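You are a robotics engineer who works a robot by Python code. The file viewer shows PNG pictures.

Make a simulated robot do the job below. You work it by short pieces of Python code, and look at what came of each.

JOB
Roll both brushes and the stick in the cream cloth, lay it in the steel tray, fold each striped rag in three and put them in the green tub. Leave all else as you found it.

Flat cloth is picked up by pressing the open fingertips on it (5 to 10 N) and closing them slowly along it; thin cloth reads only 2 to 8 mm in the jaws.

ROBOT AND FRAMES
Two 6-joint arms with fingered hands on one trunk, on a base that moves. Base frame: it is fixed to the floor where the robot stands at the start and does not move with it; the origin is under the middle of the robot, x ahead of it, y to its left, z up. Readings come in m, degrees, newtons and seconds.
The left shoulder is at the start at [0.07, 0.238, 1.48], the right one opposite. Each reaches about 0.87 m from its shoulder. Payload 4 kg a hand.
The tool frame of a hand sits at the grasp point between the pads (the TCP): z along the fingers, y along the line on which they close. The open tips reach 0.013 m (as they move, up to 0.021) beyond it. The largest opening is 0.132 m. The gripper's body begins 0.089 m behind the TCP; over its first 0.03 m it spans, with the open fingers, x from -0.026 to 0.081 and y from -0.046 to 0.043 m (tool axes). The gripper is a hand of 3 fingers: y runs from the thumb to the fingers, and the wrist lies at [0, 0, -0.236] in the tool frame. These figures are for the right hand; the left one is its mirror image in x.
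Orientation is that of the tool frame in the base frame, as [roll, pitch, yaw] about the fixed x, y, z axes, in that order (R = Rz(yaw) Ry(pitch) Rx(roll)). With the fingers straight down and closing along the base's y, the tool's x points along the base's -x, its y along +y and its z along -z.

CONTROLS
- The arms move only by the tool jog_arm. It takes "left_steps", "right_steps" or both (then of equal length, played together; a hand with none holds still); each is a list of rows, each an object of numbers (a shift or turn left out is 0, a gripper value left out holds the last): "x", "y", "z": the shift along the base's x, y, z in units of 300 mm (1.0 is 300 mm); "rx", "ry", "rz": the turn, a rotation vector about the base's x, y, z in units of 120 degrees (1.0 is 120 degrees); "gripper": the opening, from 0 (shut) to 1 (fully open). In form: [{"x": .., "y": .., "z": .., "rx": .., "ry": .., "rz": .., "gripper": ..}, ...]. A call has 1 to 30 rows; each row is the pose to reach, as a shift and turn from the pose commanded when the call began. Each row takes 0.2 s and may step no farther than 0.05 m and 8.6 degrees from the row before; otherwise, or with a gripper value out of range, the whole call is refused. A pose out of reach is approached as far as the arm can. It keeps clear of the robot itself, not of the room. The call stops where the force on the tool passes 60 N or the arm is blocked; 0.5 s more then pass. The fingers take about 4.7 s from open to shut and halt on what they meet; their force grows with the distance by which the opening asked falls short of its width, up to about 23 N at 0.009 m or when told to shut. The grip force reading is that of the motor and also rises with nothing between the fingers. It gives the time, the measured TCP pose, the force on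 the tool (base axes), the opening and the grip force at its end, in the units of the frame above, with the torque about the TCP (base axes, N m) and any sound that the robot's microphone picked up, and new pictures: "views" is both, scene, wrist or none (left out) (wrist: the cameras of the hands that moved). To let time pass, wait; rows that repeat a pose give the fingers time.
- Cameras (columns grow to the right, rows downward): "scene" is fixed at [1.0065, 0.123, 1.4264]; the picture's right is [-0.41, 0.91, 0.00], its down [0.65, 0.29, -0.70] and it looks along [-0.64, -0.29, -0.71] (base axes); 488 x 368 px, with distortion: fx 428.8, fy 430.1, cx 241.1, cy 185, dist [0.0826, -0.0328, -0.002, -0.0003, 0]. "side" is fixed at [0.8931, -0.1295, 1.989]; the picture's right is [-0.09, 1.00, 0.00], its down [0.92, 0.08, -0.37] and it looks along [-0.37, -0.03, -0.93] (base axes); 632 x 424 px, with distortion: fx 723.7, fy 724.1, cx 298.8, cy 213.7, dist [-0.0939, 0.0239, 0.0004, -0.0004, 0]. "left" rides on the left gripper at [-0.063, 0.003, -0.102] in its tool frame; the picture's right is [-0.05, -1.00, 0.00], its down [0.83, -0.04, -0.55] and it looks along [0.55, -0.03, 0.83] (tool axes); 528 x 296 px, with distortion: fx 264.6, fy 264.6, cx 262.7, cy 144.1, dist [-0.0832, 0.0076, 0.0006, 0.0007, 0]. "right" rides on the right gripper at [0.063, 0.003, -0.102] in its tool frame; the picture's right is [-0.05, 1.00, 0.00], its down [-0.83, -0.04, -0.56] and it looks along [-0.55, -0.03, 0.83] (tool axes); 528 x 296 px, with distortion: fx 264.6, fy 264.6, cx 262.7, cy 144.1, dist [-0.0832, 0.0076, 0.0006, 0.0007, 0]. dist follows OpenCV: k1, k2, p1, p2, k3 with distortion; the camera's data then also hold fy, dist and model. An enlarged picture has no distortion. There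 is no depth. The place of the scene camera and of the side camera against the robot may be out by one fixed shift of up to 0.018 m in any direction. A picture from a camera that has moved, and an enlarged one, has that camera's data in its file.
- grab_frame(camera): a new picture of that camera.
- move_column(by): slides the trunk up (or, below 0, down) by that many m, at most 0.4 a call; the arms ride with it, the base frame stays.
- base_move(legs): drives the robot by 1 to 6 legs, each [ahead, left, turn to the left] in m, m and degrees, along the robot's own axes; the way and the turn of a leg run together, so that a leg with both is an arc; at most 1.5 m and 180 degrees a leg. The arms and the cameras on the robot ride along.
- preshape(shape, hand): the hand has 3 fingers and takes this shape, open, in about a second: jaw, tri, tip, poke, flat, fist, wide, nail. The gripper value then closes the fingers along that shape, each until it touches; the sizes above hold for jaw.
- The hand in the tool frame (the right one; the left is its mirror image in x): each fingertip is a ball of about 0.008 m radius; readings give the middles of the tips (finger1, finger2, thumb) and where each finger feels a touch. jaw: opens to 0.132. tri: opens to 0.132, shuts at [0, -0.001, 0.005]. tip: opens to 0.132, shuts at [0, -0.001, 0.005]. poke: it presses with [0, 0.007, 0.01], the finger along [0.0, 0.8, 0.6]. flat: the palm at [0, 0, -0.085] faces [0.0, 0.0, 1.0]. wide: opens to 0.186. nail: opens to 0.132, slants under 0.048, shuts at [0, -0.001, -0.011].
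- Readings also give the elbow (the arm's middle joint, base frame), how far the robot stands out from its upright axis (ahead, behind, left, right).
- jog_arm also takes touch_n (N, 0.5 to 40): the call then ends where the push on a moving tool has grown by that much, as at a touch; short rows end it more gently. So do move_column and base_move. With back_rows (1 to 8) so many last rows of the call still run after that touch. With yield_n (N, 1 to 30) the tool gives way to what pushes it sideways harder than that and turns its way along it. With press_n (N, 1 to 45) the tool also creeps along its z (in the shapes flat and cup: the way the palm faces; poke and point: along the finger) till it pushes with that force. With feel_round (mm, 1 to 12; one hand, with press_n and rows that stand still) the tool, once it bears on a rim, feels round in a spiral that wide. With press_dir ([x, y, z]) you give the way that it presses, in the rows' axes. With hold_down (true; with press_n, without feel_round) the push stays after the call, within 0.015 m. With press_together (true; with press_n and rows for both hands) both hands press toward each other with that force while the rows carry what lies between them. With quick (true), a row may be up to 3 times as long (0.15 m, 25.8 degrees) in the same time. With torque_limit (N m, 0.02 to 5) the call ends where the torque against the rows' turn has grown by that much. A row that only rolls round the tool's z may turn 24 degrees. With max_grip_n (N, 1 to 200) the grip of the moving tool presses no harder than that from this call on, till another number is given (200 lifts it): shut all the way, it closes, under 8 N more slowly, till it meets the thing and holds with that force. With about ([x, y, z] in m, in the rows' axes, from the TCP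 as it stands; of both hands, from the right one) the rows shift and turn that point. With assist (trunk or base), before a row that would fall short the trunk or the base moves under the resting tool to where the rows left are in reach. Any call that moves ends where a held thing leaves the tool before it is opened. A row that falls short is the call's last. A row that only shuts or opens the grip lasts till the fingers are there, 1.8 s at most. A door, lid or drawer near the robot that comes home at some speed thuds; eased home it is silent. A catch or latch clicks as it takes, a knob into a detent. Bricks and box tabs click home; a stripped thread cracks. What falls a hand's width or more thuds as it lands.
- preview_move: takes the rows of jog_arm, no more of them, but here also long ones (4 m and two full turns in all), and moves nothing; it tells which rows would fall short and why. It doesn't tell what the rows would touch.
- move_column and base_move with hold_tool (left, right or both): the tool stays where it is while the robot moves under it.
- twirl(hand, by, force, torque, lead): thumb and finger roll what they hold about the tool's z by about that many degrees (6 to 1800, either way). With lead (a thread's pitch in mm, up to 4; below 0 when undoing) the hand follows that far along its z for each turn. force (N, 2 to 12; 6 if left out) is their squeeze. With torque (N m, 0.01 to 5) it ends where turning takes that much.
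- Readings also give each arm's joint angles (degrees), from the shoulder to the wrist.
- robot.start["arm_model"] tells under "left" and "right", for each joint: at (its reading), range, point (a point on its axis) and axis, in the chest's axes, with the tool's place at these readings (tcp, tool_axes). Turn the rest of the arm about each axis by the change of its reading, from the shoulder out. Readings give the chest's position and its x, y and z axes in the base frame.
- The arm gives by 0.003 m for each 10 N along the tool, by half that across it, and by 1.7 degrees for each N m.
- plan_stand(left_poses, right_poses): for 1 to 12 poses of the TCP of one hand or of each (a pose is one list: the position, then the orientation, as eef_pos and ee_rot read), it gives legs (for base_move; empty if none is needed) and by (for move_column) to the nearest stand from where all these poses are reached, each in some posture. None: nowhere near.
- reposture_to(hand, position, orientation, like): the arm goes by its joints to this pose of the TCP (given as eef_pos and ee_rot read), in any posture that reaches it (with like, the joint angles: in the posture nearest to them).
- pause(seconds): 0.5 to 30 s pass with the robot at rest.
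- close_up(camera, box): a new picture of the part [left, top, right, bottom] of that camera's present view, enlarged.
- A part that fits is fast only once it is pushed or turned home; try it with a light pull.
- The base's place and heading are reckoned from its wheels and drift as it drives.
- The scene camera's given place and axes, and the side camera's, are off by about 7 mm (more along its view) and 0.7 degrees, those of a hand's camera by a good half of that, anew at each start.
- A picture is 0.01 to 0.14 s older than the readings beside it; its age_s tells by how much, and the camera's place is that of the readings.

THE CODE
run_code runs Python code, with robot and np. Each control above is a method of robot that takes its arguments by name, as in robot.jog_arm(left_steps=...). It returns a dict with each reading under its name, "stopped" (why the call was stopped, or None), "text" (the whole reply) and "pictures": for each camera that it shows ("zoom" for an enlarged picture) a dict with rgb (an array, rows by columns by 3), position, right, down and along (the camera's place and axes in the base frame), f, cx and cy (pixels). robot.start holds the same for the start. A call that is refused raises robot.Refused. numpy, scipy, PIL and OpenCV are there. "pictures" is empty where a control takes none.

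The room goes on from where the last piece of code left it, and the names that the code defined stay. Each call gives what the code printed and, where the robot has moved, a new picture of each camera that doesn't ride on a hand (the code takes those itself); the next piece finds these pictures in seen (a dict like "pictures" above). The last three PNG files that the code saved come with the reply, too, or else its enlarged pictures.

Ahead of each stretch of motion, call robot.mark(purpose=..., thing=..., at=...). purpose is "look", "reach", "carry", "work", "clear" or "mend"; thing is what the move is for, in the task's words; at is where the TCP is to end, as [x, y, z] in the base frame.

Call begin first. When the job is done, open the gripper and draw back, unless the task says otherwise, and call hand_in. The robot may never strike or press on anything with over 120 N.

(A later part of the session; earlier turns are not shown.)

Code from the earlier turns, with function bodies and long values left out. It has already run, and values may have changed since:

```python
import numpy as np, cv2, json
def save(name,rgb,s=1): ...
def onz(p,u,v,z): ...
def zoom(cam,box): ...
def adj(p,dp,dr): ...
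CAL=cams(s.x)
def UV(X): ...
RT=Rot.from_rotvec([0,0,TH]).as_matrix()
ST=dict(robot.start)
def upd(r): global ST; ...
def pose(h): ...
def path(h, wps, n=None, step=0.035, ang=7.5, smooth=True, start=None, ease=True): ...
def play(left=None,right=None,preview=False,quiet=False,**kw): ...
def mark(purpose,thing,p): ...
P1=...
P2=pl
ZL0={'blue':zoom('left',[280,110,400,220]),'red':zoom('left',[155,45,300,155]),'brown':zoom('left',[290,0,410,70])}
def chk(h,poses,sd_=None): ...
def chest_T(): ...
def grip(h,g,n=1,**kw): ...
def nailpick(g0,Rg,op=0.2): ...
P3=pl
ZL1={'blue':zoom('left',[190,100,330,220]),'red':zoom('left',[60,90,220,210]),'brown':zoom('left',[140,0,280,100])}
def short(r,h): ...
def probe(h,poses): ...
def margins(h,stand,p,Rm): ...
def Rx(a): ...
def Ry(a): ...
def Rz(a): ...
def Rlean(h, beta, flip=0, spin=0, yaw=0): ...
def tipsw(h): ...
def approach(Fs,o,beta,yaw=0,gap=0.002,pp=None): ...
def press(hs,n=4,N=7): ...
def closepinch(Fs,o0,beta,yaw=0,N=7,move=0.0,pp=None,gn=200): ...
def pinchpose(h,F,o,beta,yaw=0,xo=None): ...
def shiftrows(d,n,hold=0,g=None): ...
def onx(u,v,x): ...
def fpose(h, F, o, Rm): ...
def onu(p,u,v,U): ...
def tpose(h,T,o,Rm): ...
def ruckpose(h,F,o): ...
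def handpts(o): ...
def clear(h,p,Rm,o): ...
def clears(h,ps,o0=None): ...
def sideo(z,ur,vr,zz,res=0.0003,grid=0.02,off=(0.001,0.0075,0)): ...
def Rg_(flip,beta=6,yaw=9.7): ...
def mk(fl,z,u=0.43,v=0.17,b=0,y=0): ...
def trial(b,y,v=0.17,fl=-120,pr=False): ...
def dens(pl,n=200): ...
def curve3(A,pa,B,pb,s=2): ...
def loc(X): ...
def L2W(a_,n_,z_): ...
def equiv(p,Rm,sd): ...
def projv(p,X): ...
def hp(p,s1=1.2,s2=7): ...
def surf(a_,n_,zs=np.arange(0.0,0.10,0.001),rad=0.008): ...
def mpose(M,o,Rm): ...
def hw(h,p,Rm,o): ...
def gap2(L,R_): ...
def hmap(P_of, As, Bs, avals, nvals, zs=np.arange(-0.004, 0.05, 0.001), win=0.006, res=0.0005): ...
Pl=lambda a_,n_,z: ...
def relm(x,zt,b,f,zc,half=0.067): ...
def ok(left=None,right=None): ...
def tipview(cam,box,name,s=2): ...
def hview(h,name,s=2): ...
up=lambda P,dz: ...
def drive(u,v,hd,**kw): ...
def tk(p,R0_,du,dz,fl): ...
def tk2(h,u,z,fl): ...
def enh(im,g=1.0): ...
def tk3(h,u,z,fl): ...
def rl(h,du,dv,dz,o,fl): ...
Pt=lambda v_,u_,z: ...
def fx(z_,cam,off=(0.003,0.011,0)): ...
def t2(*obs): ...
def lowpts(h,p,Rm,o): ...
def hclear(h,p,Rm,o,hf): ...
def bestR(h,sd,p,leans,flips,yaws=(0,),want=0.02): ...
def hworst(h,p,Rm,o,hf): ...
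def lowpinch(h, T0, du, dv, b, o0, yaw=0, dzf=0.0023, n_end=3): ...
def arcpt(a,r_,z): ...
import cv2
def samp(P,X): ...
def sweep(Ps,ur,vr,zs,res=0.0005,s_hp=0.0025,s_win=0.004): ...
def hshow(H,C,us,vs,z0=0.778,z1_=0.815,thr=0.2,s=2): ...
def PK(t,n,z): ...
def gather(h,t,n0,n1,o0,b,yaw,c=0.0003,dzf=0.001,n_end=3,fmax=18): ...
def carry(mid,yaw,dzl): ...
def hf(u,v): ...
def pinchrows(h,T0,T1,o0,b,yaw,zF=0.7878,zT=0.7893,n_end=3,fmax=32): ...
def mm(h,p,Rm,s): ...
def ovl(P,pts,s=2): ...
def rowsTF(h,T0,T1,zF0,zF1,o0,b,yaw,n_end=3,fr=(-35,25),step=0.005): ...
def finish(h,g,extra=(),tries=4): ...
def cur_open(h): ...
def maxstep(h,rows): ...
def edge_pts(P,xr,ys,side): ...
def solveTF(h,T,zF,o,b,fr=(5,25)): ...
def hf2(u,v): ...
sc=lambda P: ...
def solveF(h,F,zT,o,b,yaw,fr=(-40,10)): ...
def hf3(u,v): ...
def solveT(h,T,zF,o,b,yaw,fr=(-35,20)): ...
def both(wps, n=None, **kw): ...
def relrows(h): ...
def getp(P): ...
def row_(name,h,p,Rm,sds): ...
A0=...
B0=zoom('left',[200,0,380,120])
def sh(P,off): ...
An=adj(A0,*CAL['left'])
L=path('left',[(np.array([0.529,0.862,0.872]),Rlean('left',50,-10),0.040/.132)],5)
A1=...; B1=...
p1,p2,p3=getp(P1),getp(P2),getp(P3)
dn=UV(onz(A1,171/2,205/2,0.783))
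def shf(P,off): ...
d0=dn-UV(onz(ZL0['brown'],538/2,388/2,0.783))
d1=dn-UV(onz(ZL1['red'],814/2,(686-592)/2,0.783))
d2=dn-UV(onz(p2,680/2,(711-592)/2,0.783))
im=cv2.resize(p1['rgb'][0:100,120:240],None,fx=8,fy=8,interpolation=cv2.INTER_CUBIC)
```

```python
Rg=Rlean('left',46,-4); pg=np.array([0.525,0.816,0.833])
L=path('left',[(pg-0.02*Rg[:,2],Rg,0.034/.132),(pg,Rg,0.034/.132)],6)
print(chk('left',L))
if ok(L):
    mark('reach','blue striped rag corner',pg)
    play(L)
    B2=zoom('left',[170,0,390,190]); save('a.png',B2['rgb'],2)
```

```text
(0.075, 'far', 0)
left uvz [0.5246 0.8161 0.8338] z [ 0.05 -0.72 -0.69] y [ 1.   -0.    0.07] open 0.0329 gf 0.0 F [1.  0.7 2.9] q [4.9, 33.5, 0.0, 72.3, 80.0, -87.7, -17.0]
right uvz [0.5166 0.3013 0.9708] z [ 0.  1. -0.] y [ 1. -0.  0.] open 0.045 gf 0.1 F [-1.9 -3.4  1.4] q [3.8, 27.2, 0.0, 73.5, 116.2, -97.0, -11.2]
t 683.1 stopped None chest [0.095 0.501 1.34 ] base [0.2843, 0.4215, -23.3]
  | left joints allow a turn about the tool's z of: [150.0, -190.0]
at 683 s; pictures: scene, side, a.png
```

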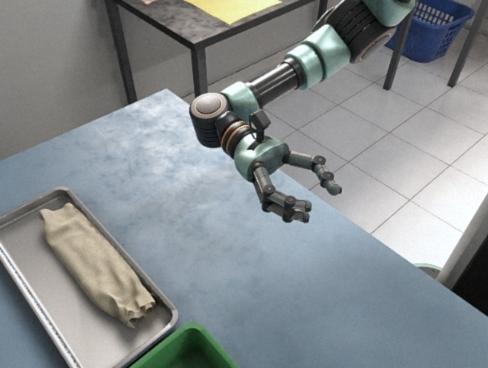

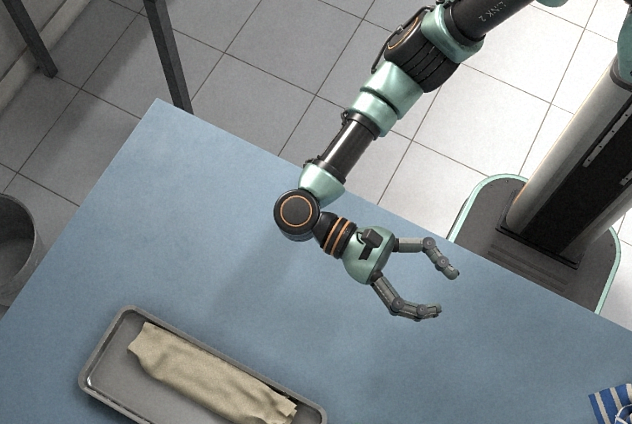

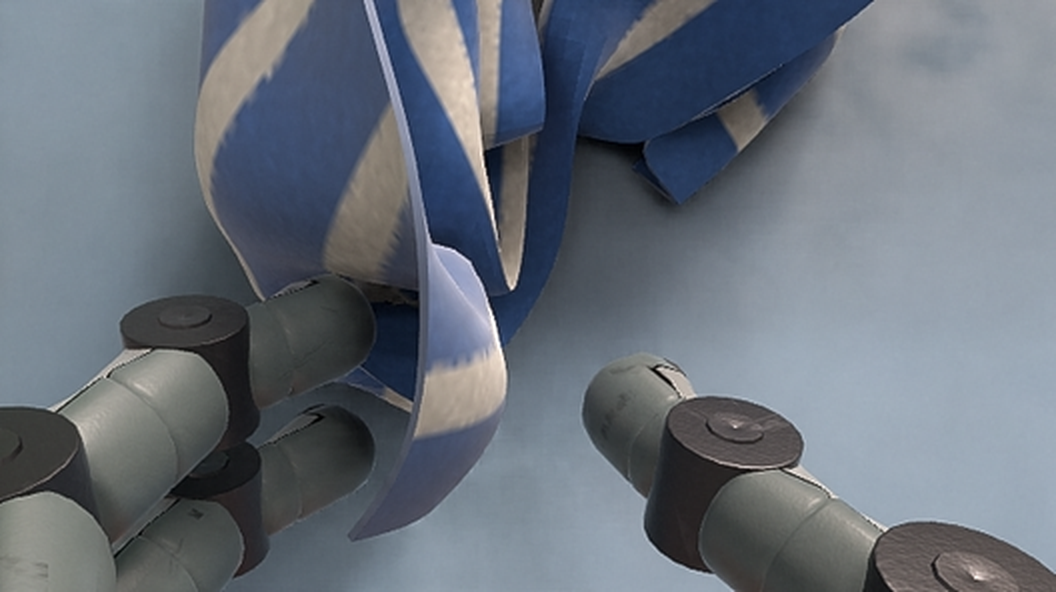

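```python
p,Rm=pose('left')
for a,b,c in [((417,470),(416,417),(352,540)),((463,378),(467,312),(415,438)),((470,325),(476,248),(425,372))]:
    X,e=t2((B0,*a),(B1,*b),(B2,*c)); print(X,e,'tool',(Rm.T@(X-p)).round(4))
C=curve3(B2,[(380,535),(420,520),(460,487),(495,425),(505,360),(490,310),(470,262),(435,245)],B1,[(416,417),(490,421),(520,400),(545,365),(555,320),(545,275),(520,225),(490,180)])
for c in C: print(c.round(4),(Rm.T@(c[:3]-p)).round(4))
```

```text
[0.5388 0.8362 0.8462] [0.0004 0.0004 0.0003] tool [ 0.0057  0.015  -0.0224]
[0.5301 0.8248 0.8568] [0.0005 0.0005 0.0003] tool [-0.0103  0.007  -0.0219]
[0.5285 0.8182 0.8626] [0.0005 0.0004 0.0002] tool [-0.0191  0.0058 -0.0212]
[0.5356 0.8349 0.8418 0.    ] [ 0.0078  0.0115 -0.0186]
[0.531  0.8317 0.8338 0.    ] [ 0.0111  0.0064 -0.011 ]
[0.5256 0.8253 0.8269 0.    ] [ 0.0114  0.0005 -0.0019]
[0.5205 0.8138 0.822  0.    ] [ 0.0067 -0.0049  0.0096]
[0.5195 0.797  0.8061 0.0004] [ 0.0065 -0.0069  0.0327]
[0.5237 0.7567 0.7341 0.    ] [ 0.0307 -0.0076  0.1117]
[0.5586 0.4683 0.1734 0.    ] [ 0.237  -0.0104  0.7085]
[0.5295 0.7923 0.843  0.0003] [-0.0229  0.0055  0.0111]
at 683 s; pictures: none, as the robot has not moved
```

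```python
pg2=pg-0.002*Rg[:,0]
rows=[(pg2,Rg,max(0,0.033-0.0056*(i+1))/.132) for i in range(6)]+[(pg2,Rg,0)]*2
r=finish('left',rows)
L=path('left',[(pg2+[0,-0.03,0.10],Rlean('left',55,-4),0)],6)
mark('carry','blue striped rag',[0.48,0.32,1.25])
play(L)
hview('left','a.png')
```

```text
left uvz [0.525  0.8144 0.8339] z [ 0.05 -0.72 -0.69] y [ 1.   -0.    0.07] open 0.0 gf 3.3 F [0.8 0.6 2.8] q [4.6, 33.4, 0.0, 73.1, 79.6, -87.4, -16.7]
right uvz [0.5166 0.3013 0.9708] z [ 0.  1. -0.] y [ 1. -0.  0.] open 0.045 gf 0.1 F [-1.7 -3.4  1.5] q [3.8, 27.2, 0.0, 73.5, 116.2, -97.0, -11.2]
t 686.5 stopped None chest [0.095 0.501 1.34 ] base [0.2843, 0.4215, -23.3]
  | left joints allow a turn about the tool's z of: [150.0, -180.0]
left uvz [0.5245 0.7847 0.9352] z [ 0.04 -0.82 -0.58] y [1.   0.   0.07] open 0.0 gf 2.8 F [1.3 0.8 3.2] q [1.8, 40.4, 0.0, 87.3, 95.2, -88.9, -4.7]
right uvz [0.5166 0.3014 0.9708] z [ 0.  1. -0.] y [ 1. -0.  0.] open 0.045 gf 0.0 F [-1.8 -3.5  1.5] q [3.8, 27.2, 0.0, 73.5, 116.2, -97.0, -11.2]
t 688.1 stopped None chest [0.095 0.501 1.34 ] base [0.2843, 0.4215, -23.3]
  | left joints allow a turn about the tool's z of: [160.0, -170.0]
at 688 s; pictures: scene, side, a.png
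```

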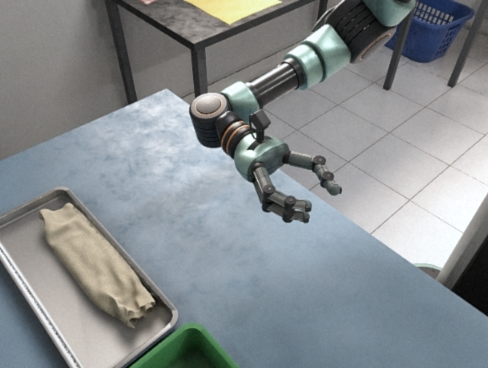

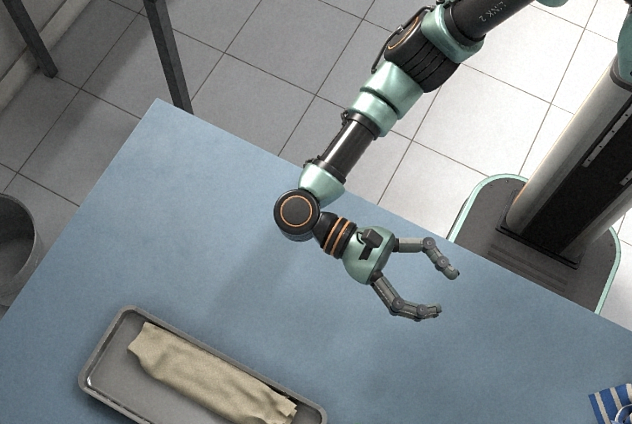

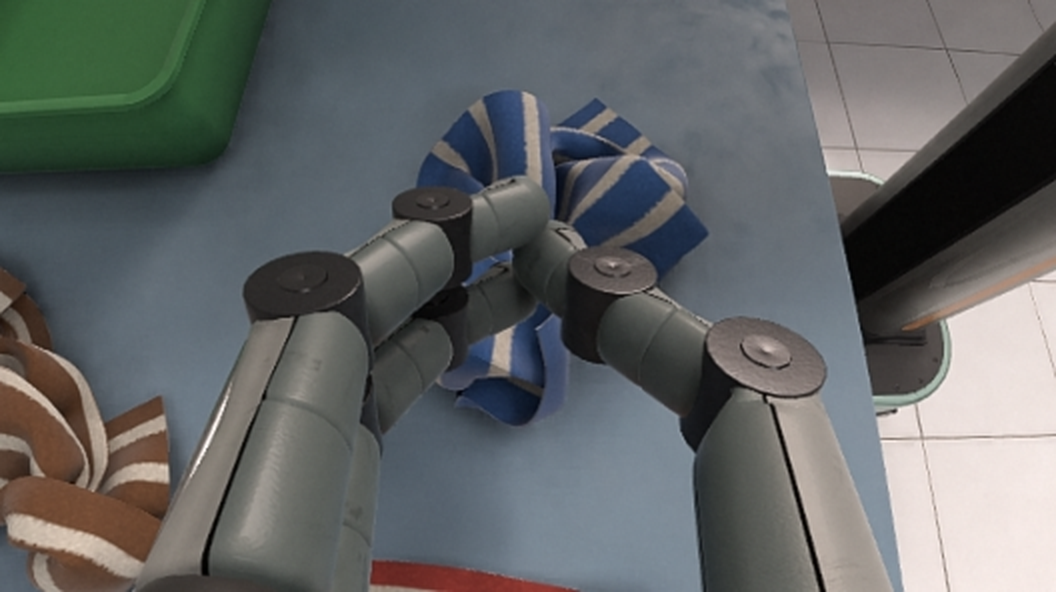

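```python
mark('mend','blue striped rag corner',[0.525,0.84,0.90])
L=path('left',[(np.array([0.525,0.86,0.915]),Rlean('left',55,-4),0.05/.132)],8)
play(L)
A3=hview('left','b.png'); B3=zoom('left',[170,0,390,170]); save('a.png',B3['rgb'],2)
```

```text
left uvz [0.5257 0.8609 0.9145] z [ 0.04 -0.82 -0.57] y [1.   0.   0.07] open 0.049 gf 0.1 F [1.2 0.6 3.5] q [7.0, 43.5, 0.0, 70.2, 97.3, -94.7, -17.3]
right uvz [0.5166 0.3015 0.9708] z [ 0.  1. -0.] y [ 1. -0.  0.] open 0.045 gf 0.0 F [-1.7 -3.4  1.4] q [3.8, 27.2, 0.0, 73.5, 116.2, -97.0, -11.2]
t 690.1 stopped None chest [0.095 0.501 1.34 ] base [0.2843, 0.4215, -23.3]
  | left joints allow a turn about the tool's z of: [150.0, -190.0]
at 690 s; pictures: scene, side, b.png, a.png
```

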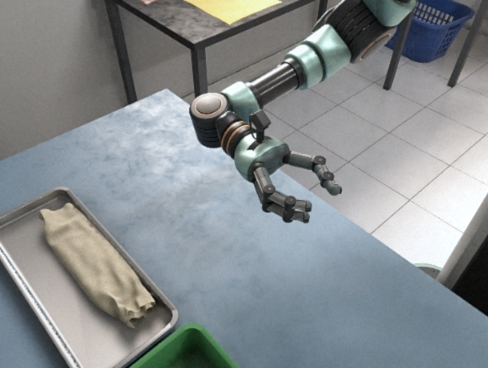

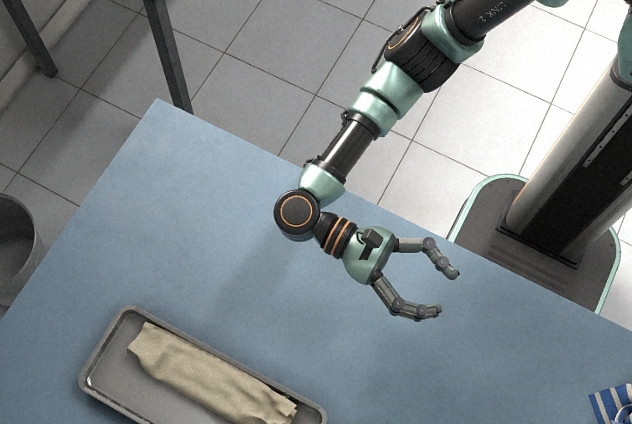

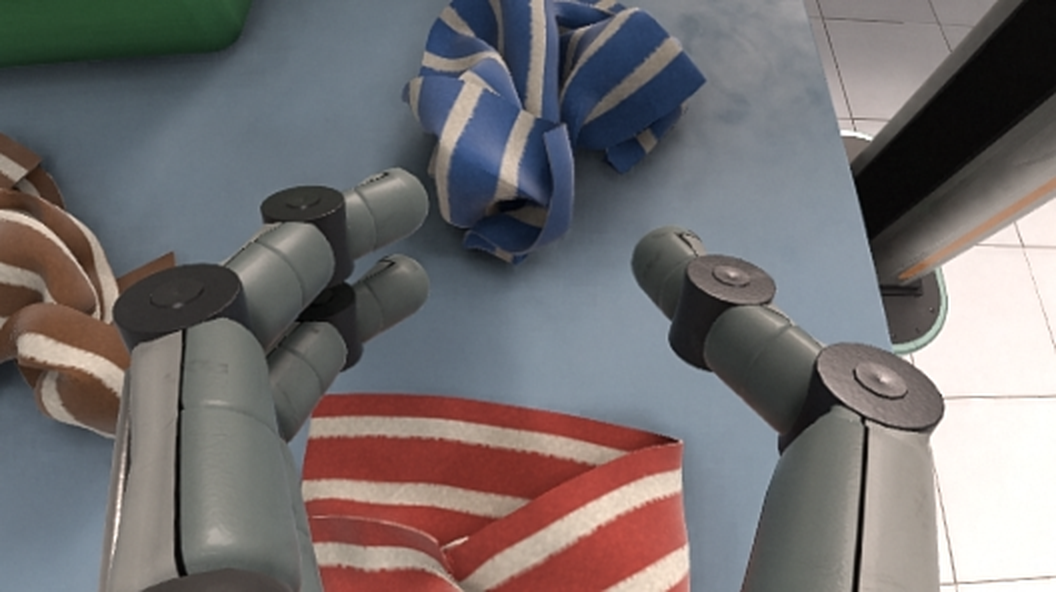

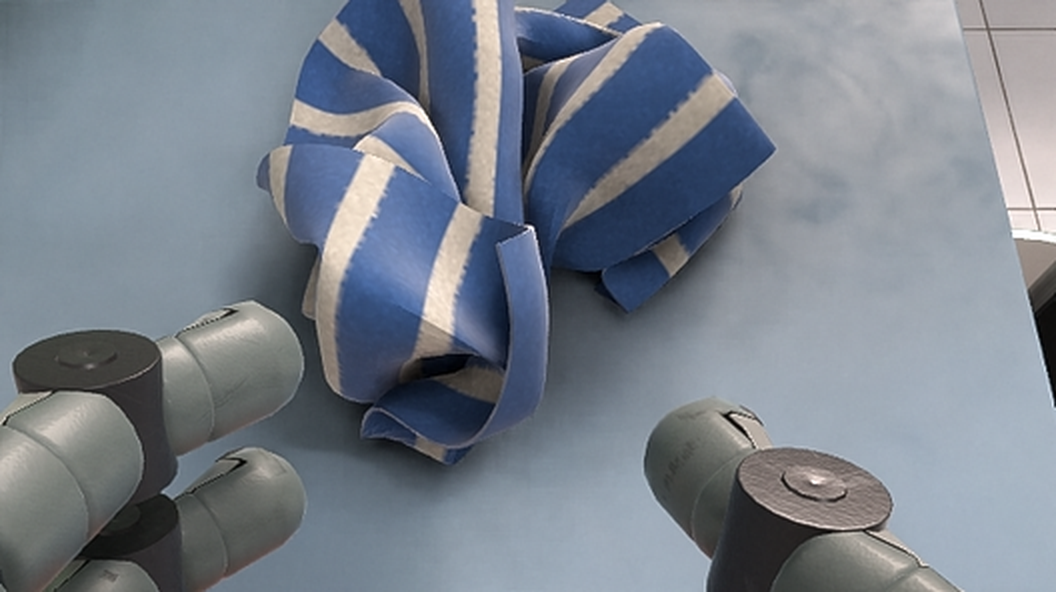

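```python
print(ST['left_fingertips'])
r=upd(robot.preshape(shape='tip',hand='left')); print(r['text'][:1800])
A4=hview('left','b.png')
```

```text
[[-0.0116, 0.0312, 0.0059], [0.0116, 0.033, 0.0046], [0.0001, -0.0337, 0.0041]]
clock: 691.0
left_eef_pos: [0.8252, 0.5797, 0.9146]
left_ee_rot: [173.2, 54.8, 60.9]
left_wrist_force: [1.3, -0.1, 3.3]
left_wrist_torque: [0.44, -0.05, -0.17]
left_opening: 0.1252
left_grasp_force: 0.0
left_shape: tip
left_fingertips: [[-0.0115, 0.0729, 0.0065], [0.0125, 0.073, 0.0059], [-0.0004, -0.0733, 0.0063]]
left_joint angles: [7.0, 43.5, 0.0, 70.3, 97.3, -94.7, -17.3]
left_elbow: [0.583, 0.793, 1.113]
right_eef_pos: [0.594, 0.0705, 0.9708]
right_ee_rot: [150.4, -89.8, 96.0]
right_wrist_force: [-3.0, -2.5, 1.5]
right_wrist_torque: [-0.28, 0.1, -0.29]
right_opening: 0.045
right_grasp_force: 0.0
right_shape: jaw
right_fingertips: [[0.0122, 0.0304, 0.005], [-0.0121, 0.0299, 0.0047], [-0.0004, -0.0318, 0.0042]]
right_joint angles: [3.8, 27.2, 0.0, 73.5, 116.2, -97.0, -11.2]
right_elbow: [0.243, 0.022, 1.058]
trunk travel left (down, up): [-0.786, 0.154]
robot x, y, heading: [0.2843, 0.4215, -23.3]
stands out: [0.52, 0.26, 0.61, 0.48]
chest position: [0.2872, 0.4217, 1.34]
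chest axes: [[0.9194, -0.3934, -0.0019], [0.3934, 0.9194, -0.0003], [0.0019, -0.0004, 1.0]]
at 691 s; pictures: scene, side, b.png
```

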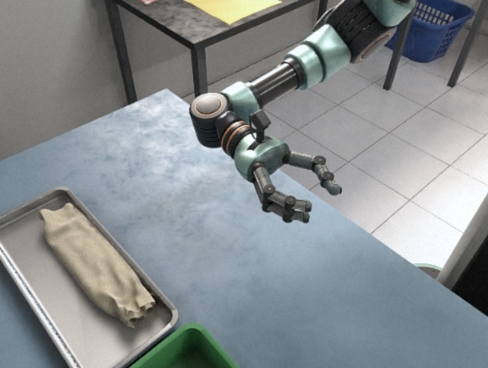

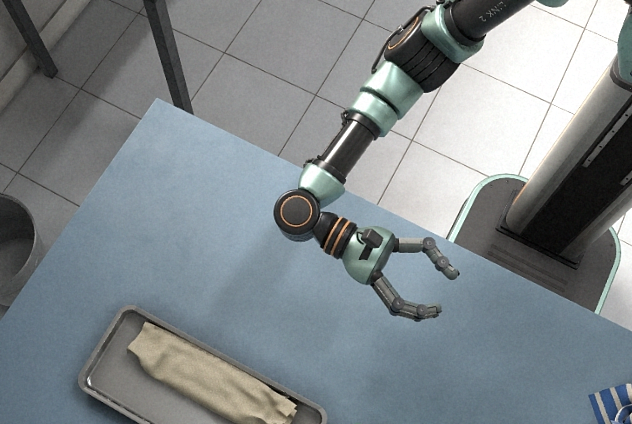

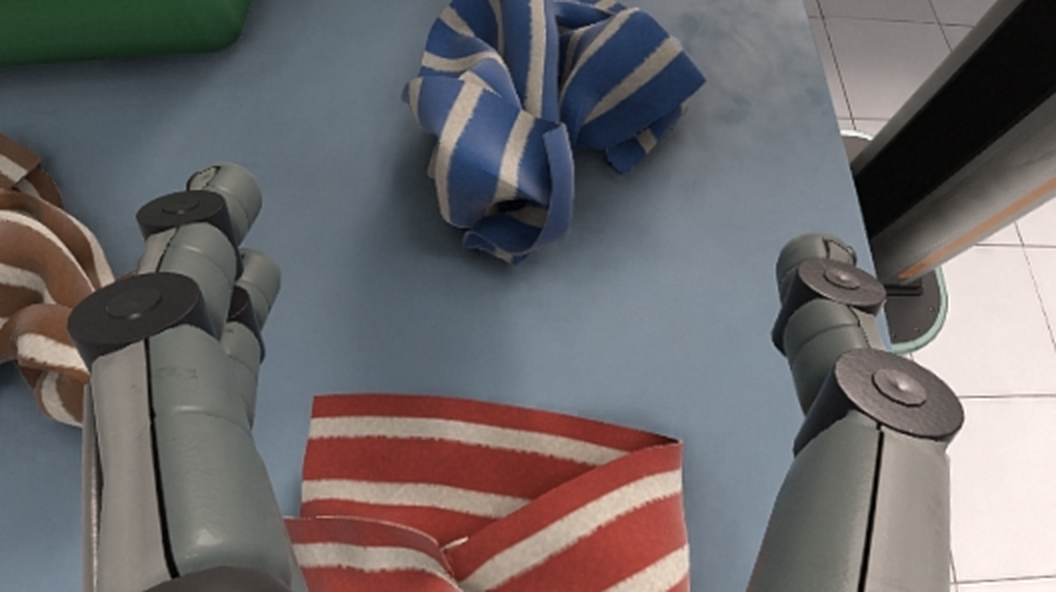

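```python
B3=zoom('left',[170,0,390,170])
L=path('left',[(np.array([0.535,0.805,0.895]),Rlean('left',36,-8),0.045/.132)],15)
if ok(L):
    play(L); print(ST['left_fingertips'])
    B4=zoom('left',[170,20,390,190]); save('a.png',B4['rgb'],2); save('b.png',B3['rgb'],2)
```

```text
left uvz [0.535  0.8048 0.8945] z [ 0.1  -0.59 -0.8 ] y [ 0.99 -0.01  0.13] open 0.0453 gf 0.1 F [0.6 0.7 2.5] q [0.3, 38.3, 0.0, 94.2, 74.1, -85.5, -0.8]
right uvz [0.5165 0.3012 0.9708] z [ 0.  1. -0.] y [ 1. -0.  0.] open 0.045 gf 0.1 F [-1.7 -3.4  1.6] q [3.8, 27.2, 0.0, 73.5, 116.1, -97.0, -11.2]
t 694.4 stopped None chest [0.095 0.501 1.34 ] base [0.2843, 0.4215, -23.3]
  | left joints allow a turn about the tool's z of: [170.0, -170.0]
[[-0.0123, 0.0297, 0.0049], [0.0124, 0.0301, 0.0049], [0.0, -0.0315, 0.004]]
at 694 s; pictures: scene, side, a.png, b.png
```

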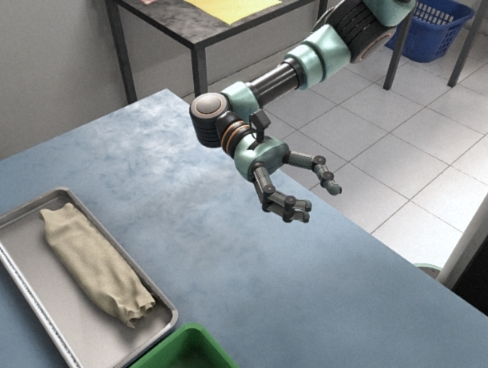

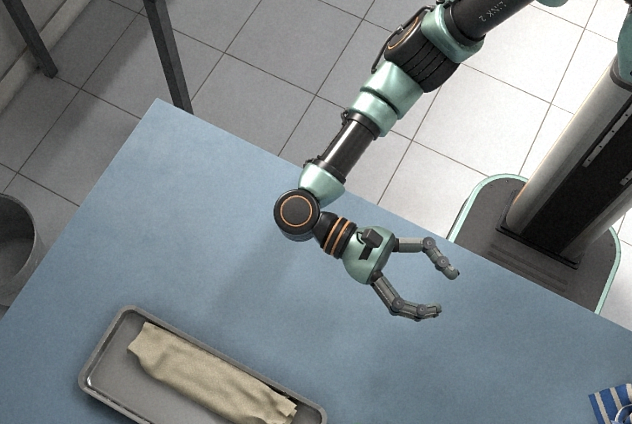

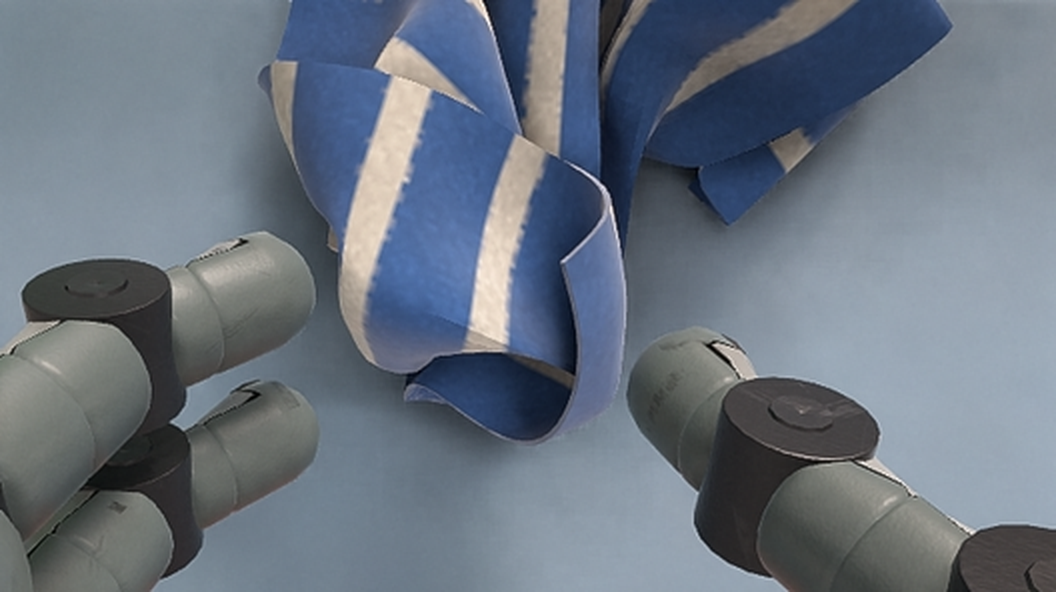

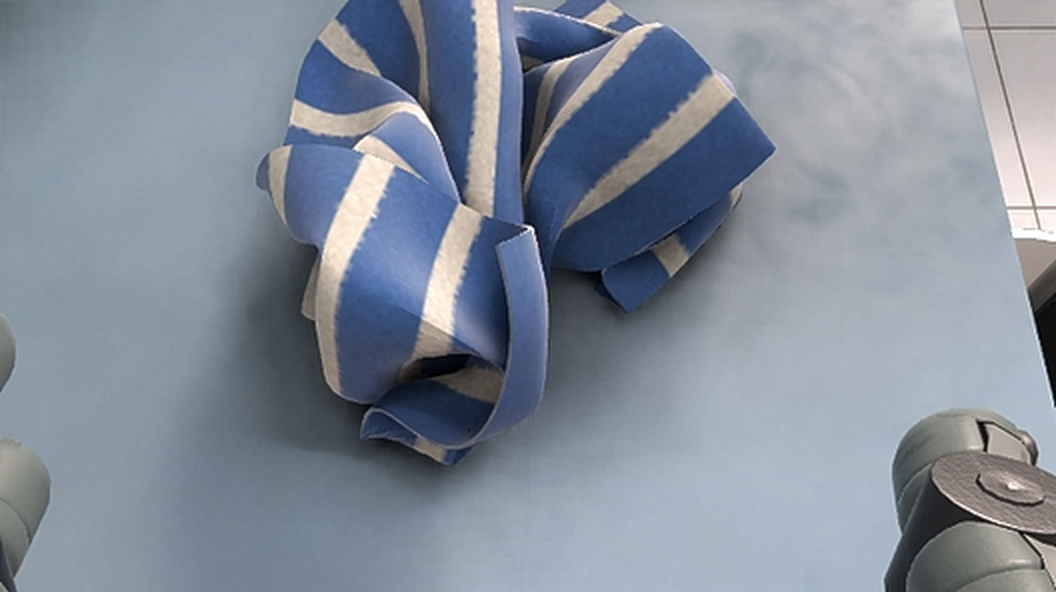

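```python
for nm,a,b in [('tip',(497,245),(562,262)),('curl',(533,228),(606,192)),('s1a',(480,213),(546,151)),('s1b',(460,203),(516,135)),('s2a',(394,165),(431,90)),('s2b',(365,155),(392,76)),('s1 low',(452,355),(506,350)),('back',(362,437),(405,400)),('flat',(626,312),(727,225)),('rt',(776,148),(953,27))]:
    print(nm,t2((B3,*a),(B4,*b)))
print(curve3(B4,[(570,300),(577,350),(572,400),(545,440),(500,437),(450,408)],B3,[(497,245),(508,290),(510,340),(503,390),(485,435),(455,447),(420,432),(375,405)]).round(4))
```

```text
tip (array([0.5217, 0.7763, 0.8528]), array([0.0003, 0.0003]))
curl (array([0.5131, 0.7582, 0.8364]), array([0.0007, 0.0007]))
s1a (array([0.5264, 0.7471, 0.8286]), array([0.0001, 0.0001]))
s1b (array([0.5323, 0.7436, 0.8284]), array([0.0003, 0.0003]))
s2a (array([0.55  , 0.7368, 0.8353]), array([0., 0.]))
s2b (array([0.558 , 0.7342, 0.8362]), array([0.0001, 0.0001]))
s1 low (array([0.5331, 0.7885, 0.8231]), array([0.0003, 0.0003]))
back (array([0.5604, 0.7974, 0.7911]), array([0.0002, 0.0002]))
flat (array([0.4812, 0.7508, 0.7872]), array([0.0002, 0.0002]))
rt (array([0.4426, 0.7188, 0.823 ]), array([0.0004, 0.0004]))
[[0.5204 0.7839 0.8566 0.    ]
 [0.5189 0.7932 0.8603 0.    ]
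 [0.5199 0.8034 0.8794 0.    ]
 [0.5246 0.8071 0.8133 0.    ]
 [0.5351 0.8066 0.808  0.    ]
 [0.547  0.8002 0.8079 0.    ]]
at 694 s; pictures: none, as the robot has not moved
```

```python
Rg=Rlean('left',28,-4); pg=np.array([0.522,0.779,0.831])
L=path('left',[(pg+[0,0.004,0.025],Rg,0.035/.132),(pg,Rg,0.035/.132)],6)
print(chk('left',L))
if ok(L):
    mark('reach','blue striped rag corner',pg)
    play(L,quiet=True)
    save('a.png',zoom('left',[170,20,390,190])['rgb'],2)
    rows=[(pg+[-0.009*min(1,(i+1)/6),0,-0.002*min(1,(i+1)/6)],Rg,max(0,0.035-0.0056*(i+1))/.132) for i in range(9)]
    r=finish('left',rows); print(ST['left_fingertips'])
    save('b.png',zoom('left',[170,20,390,190])['rgb'],2)
```

```text
(0.08, 'ring', 0)
left uvz [0.513  0.7792 0.8296] z [ 0.06 -0.47 -0.88] y [ 1.   -0.    0.07] open 0.0 gf 15.9 F [0.5 0.6 2. ] q [-2.0, 27.2, 0.0, 94.6, 54.9, -87.4, 0.4]
right uvz [0.5166 0.3012 0.9707] z [ 0.  1. -0.] y [ 1. -0.  0.] open 0.045 gf 0.0 F [-1.7 -3.4  1.4] q [3.8, 27.2, 0.0, 73.5, 116.1, -97.0, -11.2]
t 699.3 stopped None chest [0.095 0.501 1.34 ] base [0.2843, 0.4215, -23.3]
  | left joints allow a turn about the tool's z of: [170.0, -170.0]
[[-0.0123, 0.0032, 0.0045], [0.0116, 0.0018, 0.0059], [0.0001, -0.0006, 0.0041]]
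at 699 s; pictures: scene, side, a.png, b.png
```

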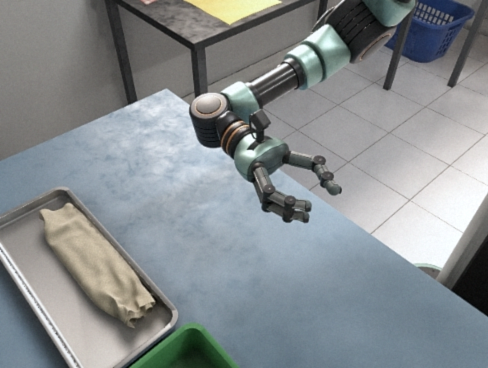

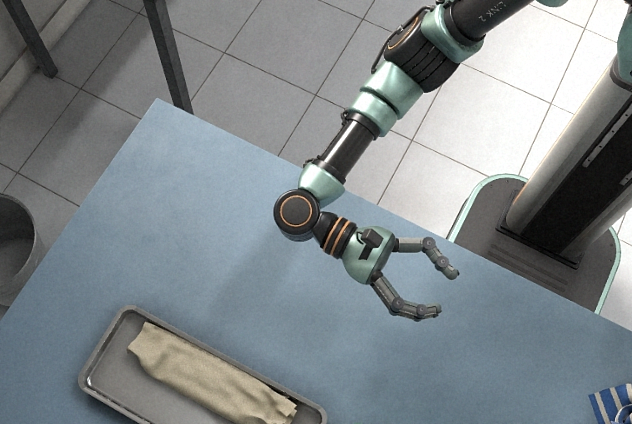

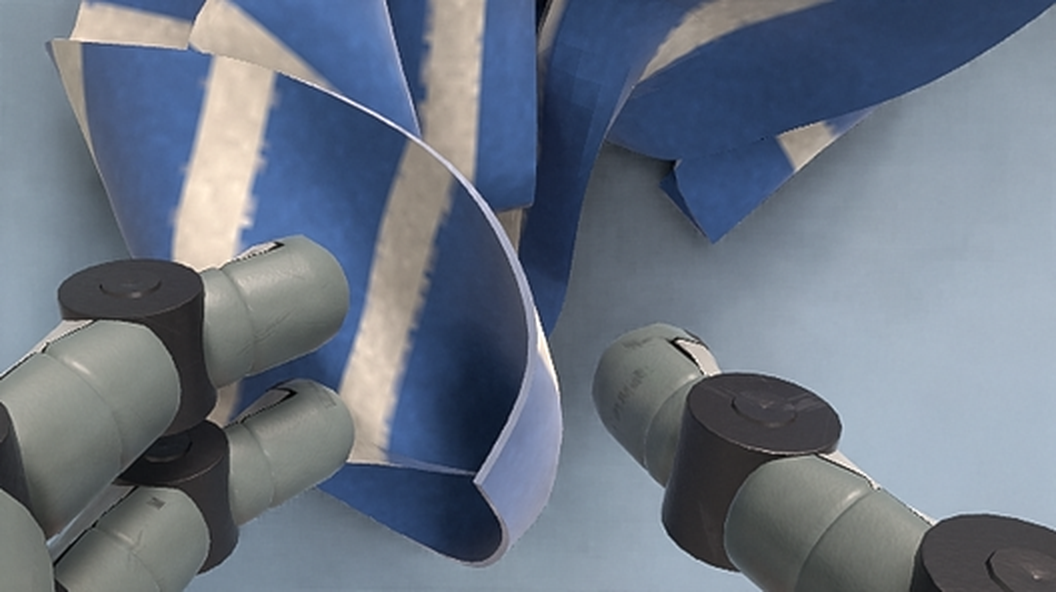

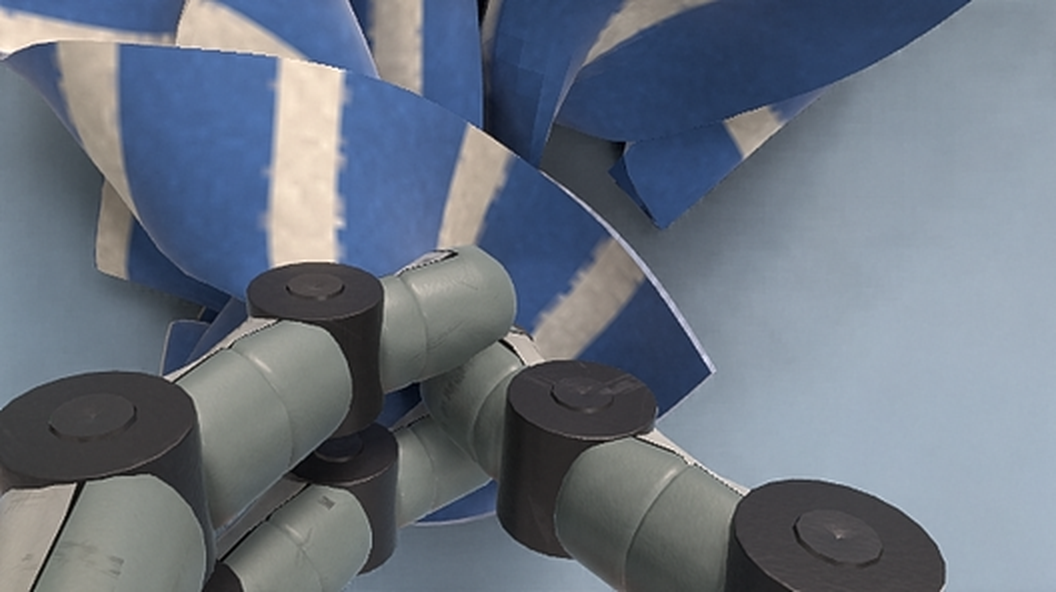

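```python
p,Rm=pose('left')
B5=zoom('left',[170,20,390,190])
L=path('left',[(p+[0,0.003,0.025],Rm,0.04/.132),(np.array([0.47,0.80,0.885]),Rlean('left',34,-25),0.04/.132)],9)
if ok(L):
    mark('mend','blue striped rag corner',L[-1][0])
    play(L)
    B6=zoom('left',[150,0,410,190]); save('a.png',B6['rgb'],2); hview('left','b.png')
```

```text
left uvz [0.47   0.8003 0.8851] z [ 0.35 -0.56 -0.75] y [0.91 0.   0.42] open 0.04 gf 0.1 F [1.  0.3 2.4] q [-29.8, 56.4, 0.0, 111.9, 84.9, -45.7, -8.3]
right uvz [0.5167 0.3014 0.9708] z [ 0.  1. -0.] y [ 1. -0.  0.] open 0.045 gf 0.1 F [-1.7 -3.4  1.7] q [3.9, 27.2, 0.0, 73.3, 116.1, -97.1, -11.2]
t 703.6 stopped None chest [0.095 0.501 1.34 ] base [0.2843, 0.4215, -23.3]
  | left joints allow a turn about the tool's z of: [160.0, -180.0]
at 704 s; pictures: scene, side, a.png, b.png
```

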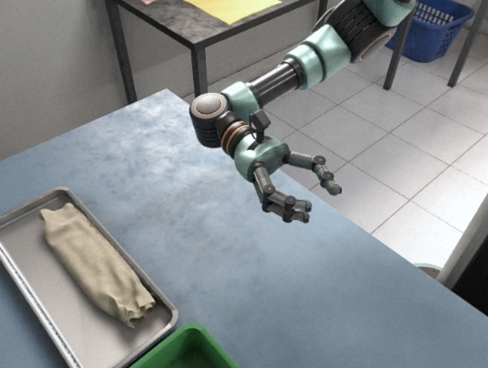

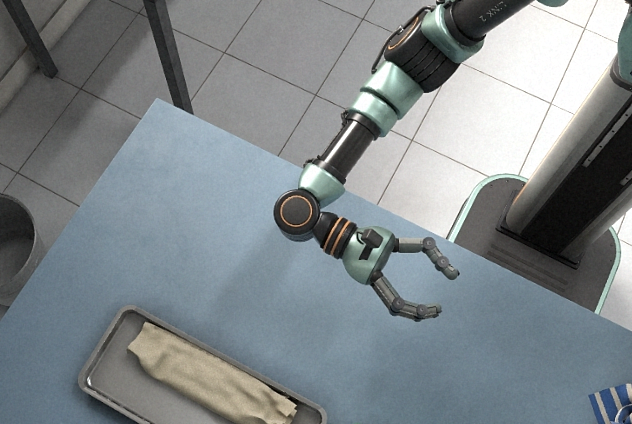

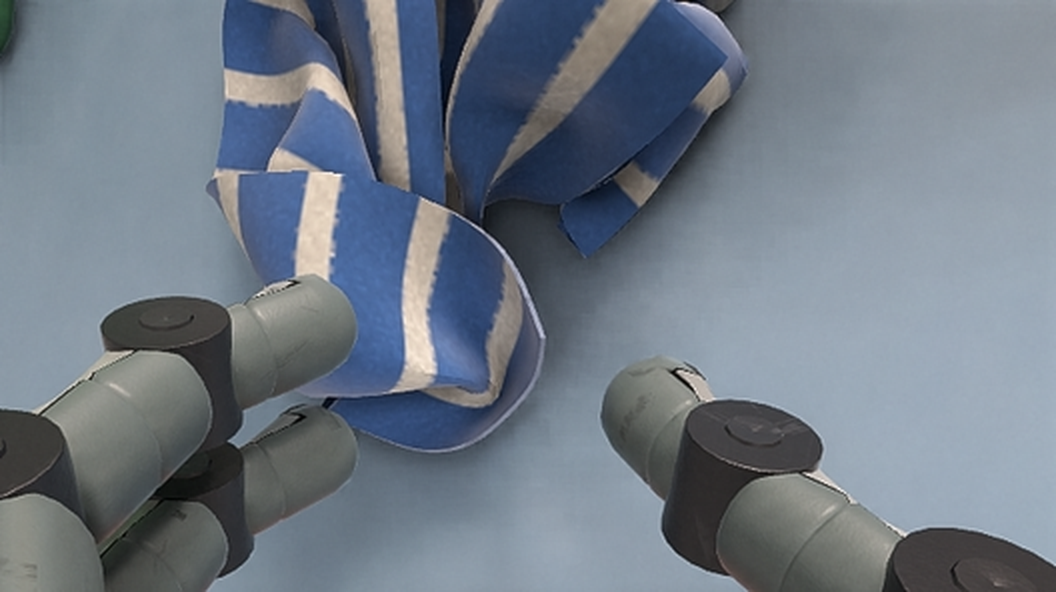

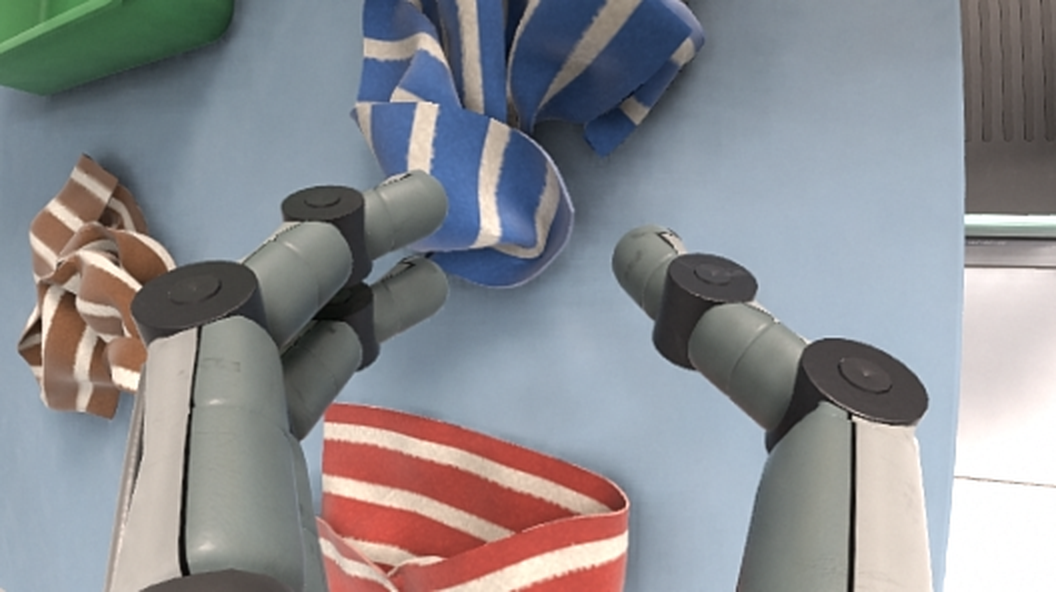

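```python
L=path('left',[(np.array([0.495,0.780,0.878]),Rlean('left',32,-15),0.04/.132)],4)
print(chk('left',L))
if ok(L):
    play(L)
    B7=zoom('left',[150,20,410,210]); save('a.png',B7['rgb'],2)
```

```text
(0.021, 'ring', 0)
left uvz [0.4949 0.7795 0.8774] z [ 0.21 -0.53 -0.82] y [ 0.97 -0.    0.26] open 0.04 gf 0.0 F [0.7 0.6 2.5] q [-14.3, 40.9, 0.0, 107.8, 70.0, -71.0, 1.3]
right uvz [0.5168 0.3011 0.9707] z [ 0.  1. -0.] y [ 1. -0.  0.] open 0.045 gf 0.1 F [-1.5 -3.4  1.4] q [3.9, 27.2, 0.0, 73.5, 116.1, -97.0, -11.2]
t 704.7 stopped None chest [0.095 0.501 1.34 ] base [0.2843, 0.4215, -23.3]
  | left joints allow a turn about the tool's z of: [170.0, -170.0]
at 705 s; pictures: scene, side, a.png
```

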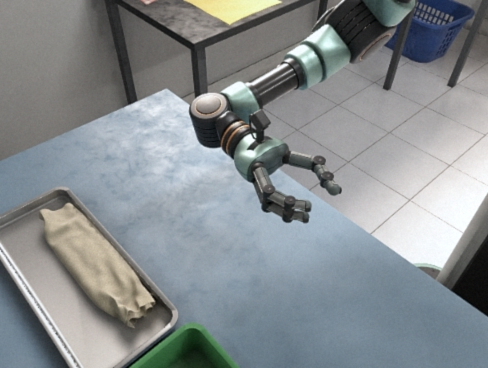

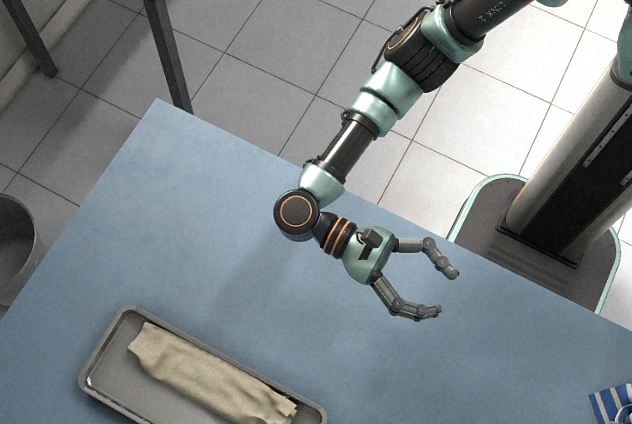

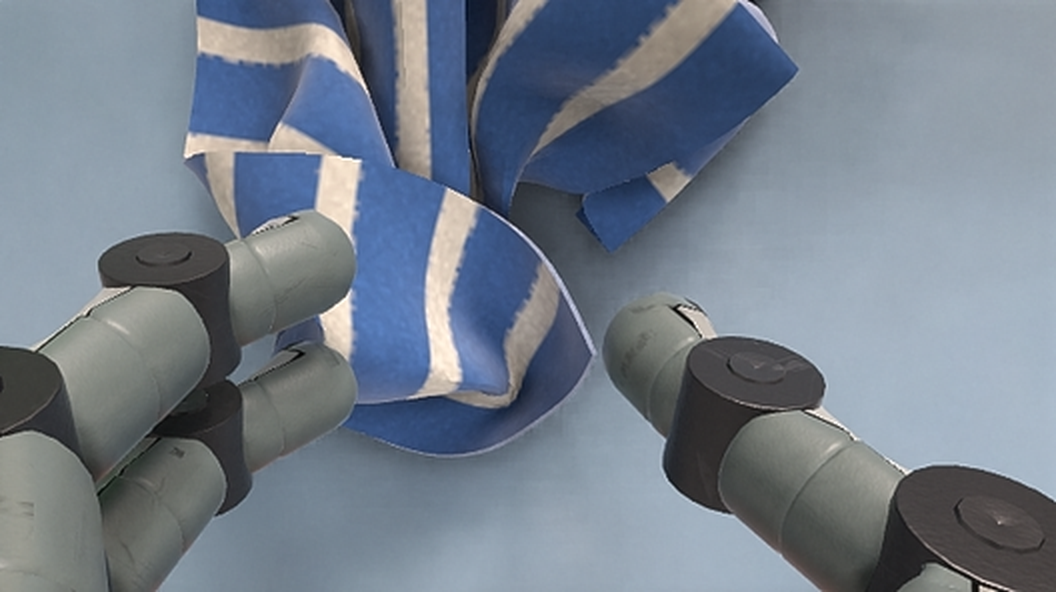

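```python
for nm,a,b in [('tip',(545,338),(596,353)),('s0a',(516,275),(558,284)),('s0b',(506,255),(542,258)),('s1a',(450,210),(479,204)),('s1b',(420,198),(447,187)),('s2a',(343,175),(362,158)),('inner',(490,398),(512,398)),('flat',(585,257),(611,251))]:
    print(nm,t2((B6,*a),(B7,*b)))
print(curve3(B7,[(585,378),(560,405),(525,432),(490,450),(450,457),(400,450)],B6,[(545,338),(540,372),(522,405),(495,430),(470,447),(435,452),(400,447),(360,430)]).round(4))
```

```text
tip (array([0.4804, 0.7767, 0.8167]), array([0.0002, 0.0002]))
s0a (array([0.4897, 0.7609, 0.8139]), array([0.0002, 0.0002]))
s0b (array([0.4944, 0.7544, 0.8091]), array([0.0001, 0.0001]))
s1a (array([0.5097, 0.7422, 0.8111]), array([0., 0.]))
s1b (array([0.5171, 0.739 , 0.8137]), array([0.0003, 0.0003]))
s2a (array([0.5351, 0.7343, 0.8227]), array([0.0003, 0.0003]))
inner (array([0.5036, 0.7887, 0.792 ]), array([0.0006, 0.0006]))
flat (array([0.4802, 0.7493, 0.785 ]), array([0.0003, 0.0003]))
[[0.483  0.7822 0.8112 0.    ]
 [0.4897 0.789  0.8012 0.    ]
 [0.499  0.7965 0.7947 0.0001]
 [0.509  0.8023 0.7897 0.0001]
 [0.5196 0.8047 0.7906 0.    ]
 [0.5319 0.8032 0.7957 0.    ]]
at 705 s; pictures: none, as the robot has not moved
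```

```python
Fp=np.array([0.510,0.783,0.7935]); b_=36
rows=[]
for i in range(10):
    o=max(0,0.036-0.005*i)
    row,T,f=solveF('left',Fp,0.7915,o,b_,0,fr=(-22,0)); rows.append(row)
    if i in(0,4,8): print(o,T.round(4),f,round(clear('left',row[0],row[1],max(o,.002)),4))
p0,R0,g0=rows[0]
L=path('left',[(p0+[0,0,0.035],R0,g0),(p0,R0,g0)],7)
print(chk('left',L+rows),maxstep('left',L+rows))
if ok(L+rows):
    mark('reach','blue striped rag corner',rows[-1][0])
    play(L,quiet=True)
    save('a.png',zoom('left',[150,20,410,210])['rgb'],2)
    r=finish('left',rows[1:]); print(ST['left_fingertips'])
    save('b.png',zoom('left',[150,20,410,210])['rgb'],2)
```

```text
0.036 [0.4565 0.7739 0.7916] -10.5 0.0008
0.015999999999999997 [0.4761 0.7739 0.7914] -17.0 0.0006
0 [0.4894 0.7739 0.7937] -22.0 0.0029
(0.048, 'ring', 0) (0.0133, 2.5)
left uvz [0.4979 0.7759 0.8004] z [ 0.31 -0.59 -0.75] y [0.93 0.   0.38] open 0.0 gf 16.1 F [0.9 0.4 2.6] q [-14.6, 31.5, 0.0, 93.2, 72.1, -62.0, -20.4]
right uvz [0.5166 0.3012 0.9708] z [ 0.  1. -0.] y [ 1. -0.  0.] open 0.045 gf 0.1 F [-1.4 -3.3  1.5] q [3.9, 27.2, 0.0, 73.4, 116.1, -97.0, -11.2]
t 709.1 stopped None chest [0.095 0.501 1.34 ] base [0.2843, 0.4215, -23.3]
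  | left joints allow a turn about the tool's z of: [150.0, -190.0]
[[-0.0114, 0.0001, 0.0053], [0.0121, 0.0026, 0.0052], [-0.0008, -0.0033, 0.0038]]
at 709 s; pictures: scene, side, a.png, b.png
```

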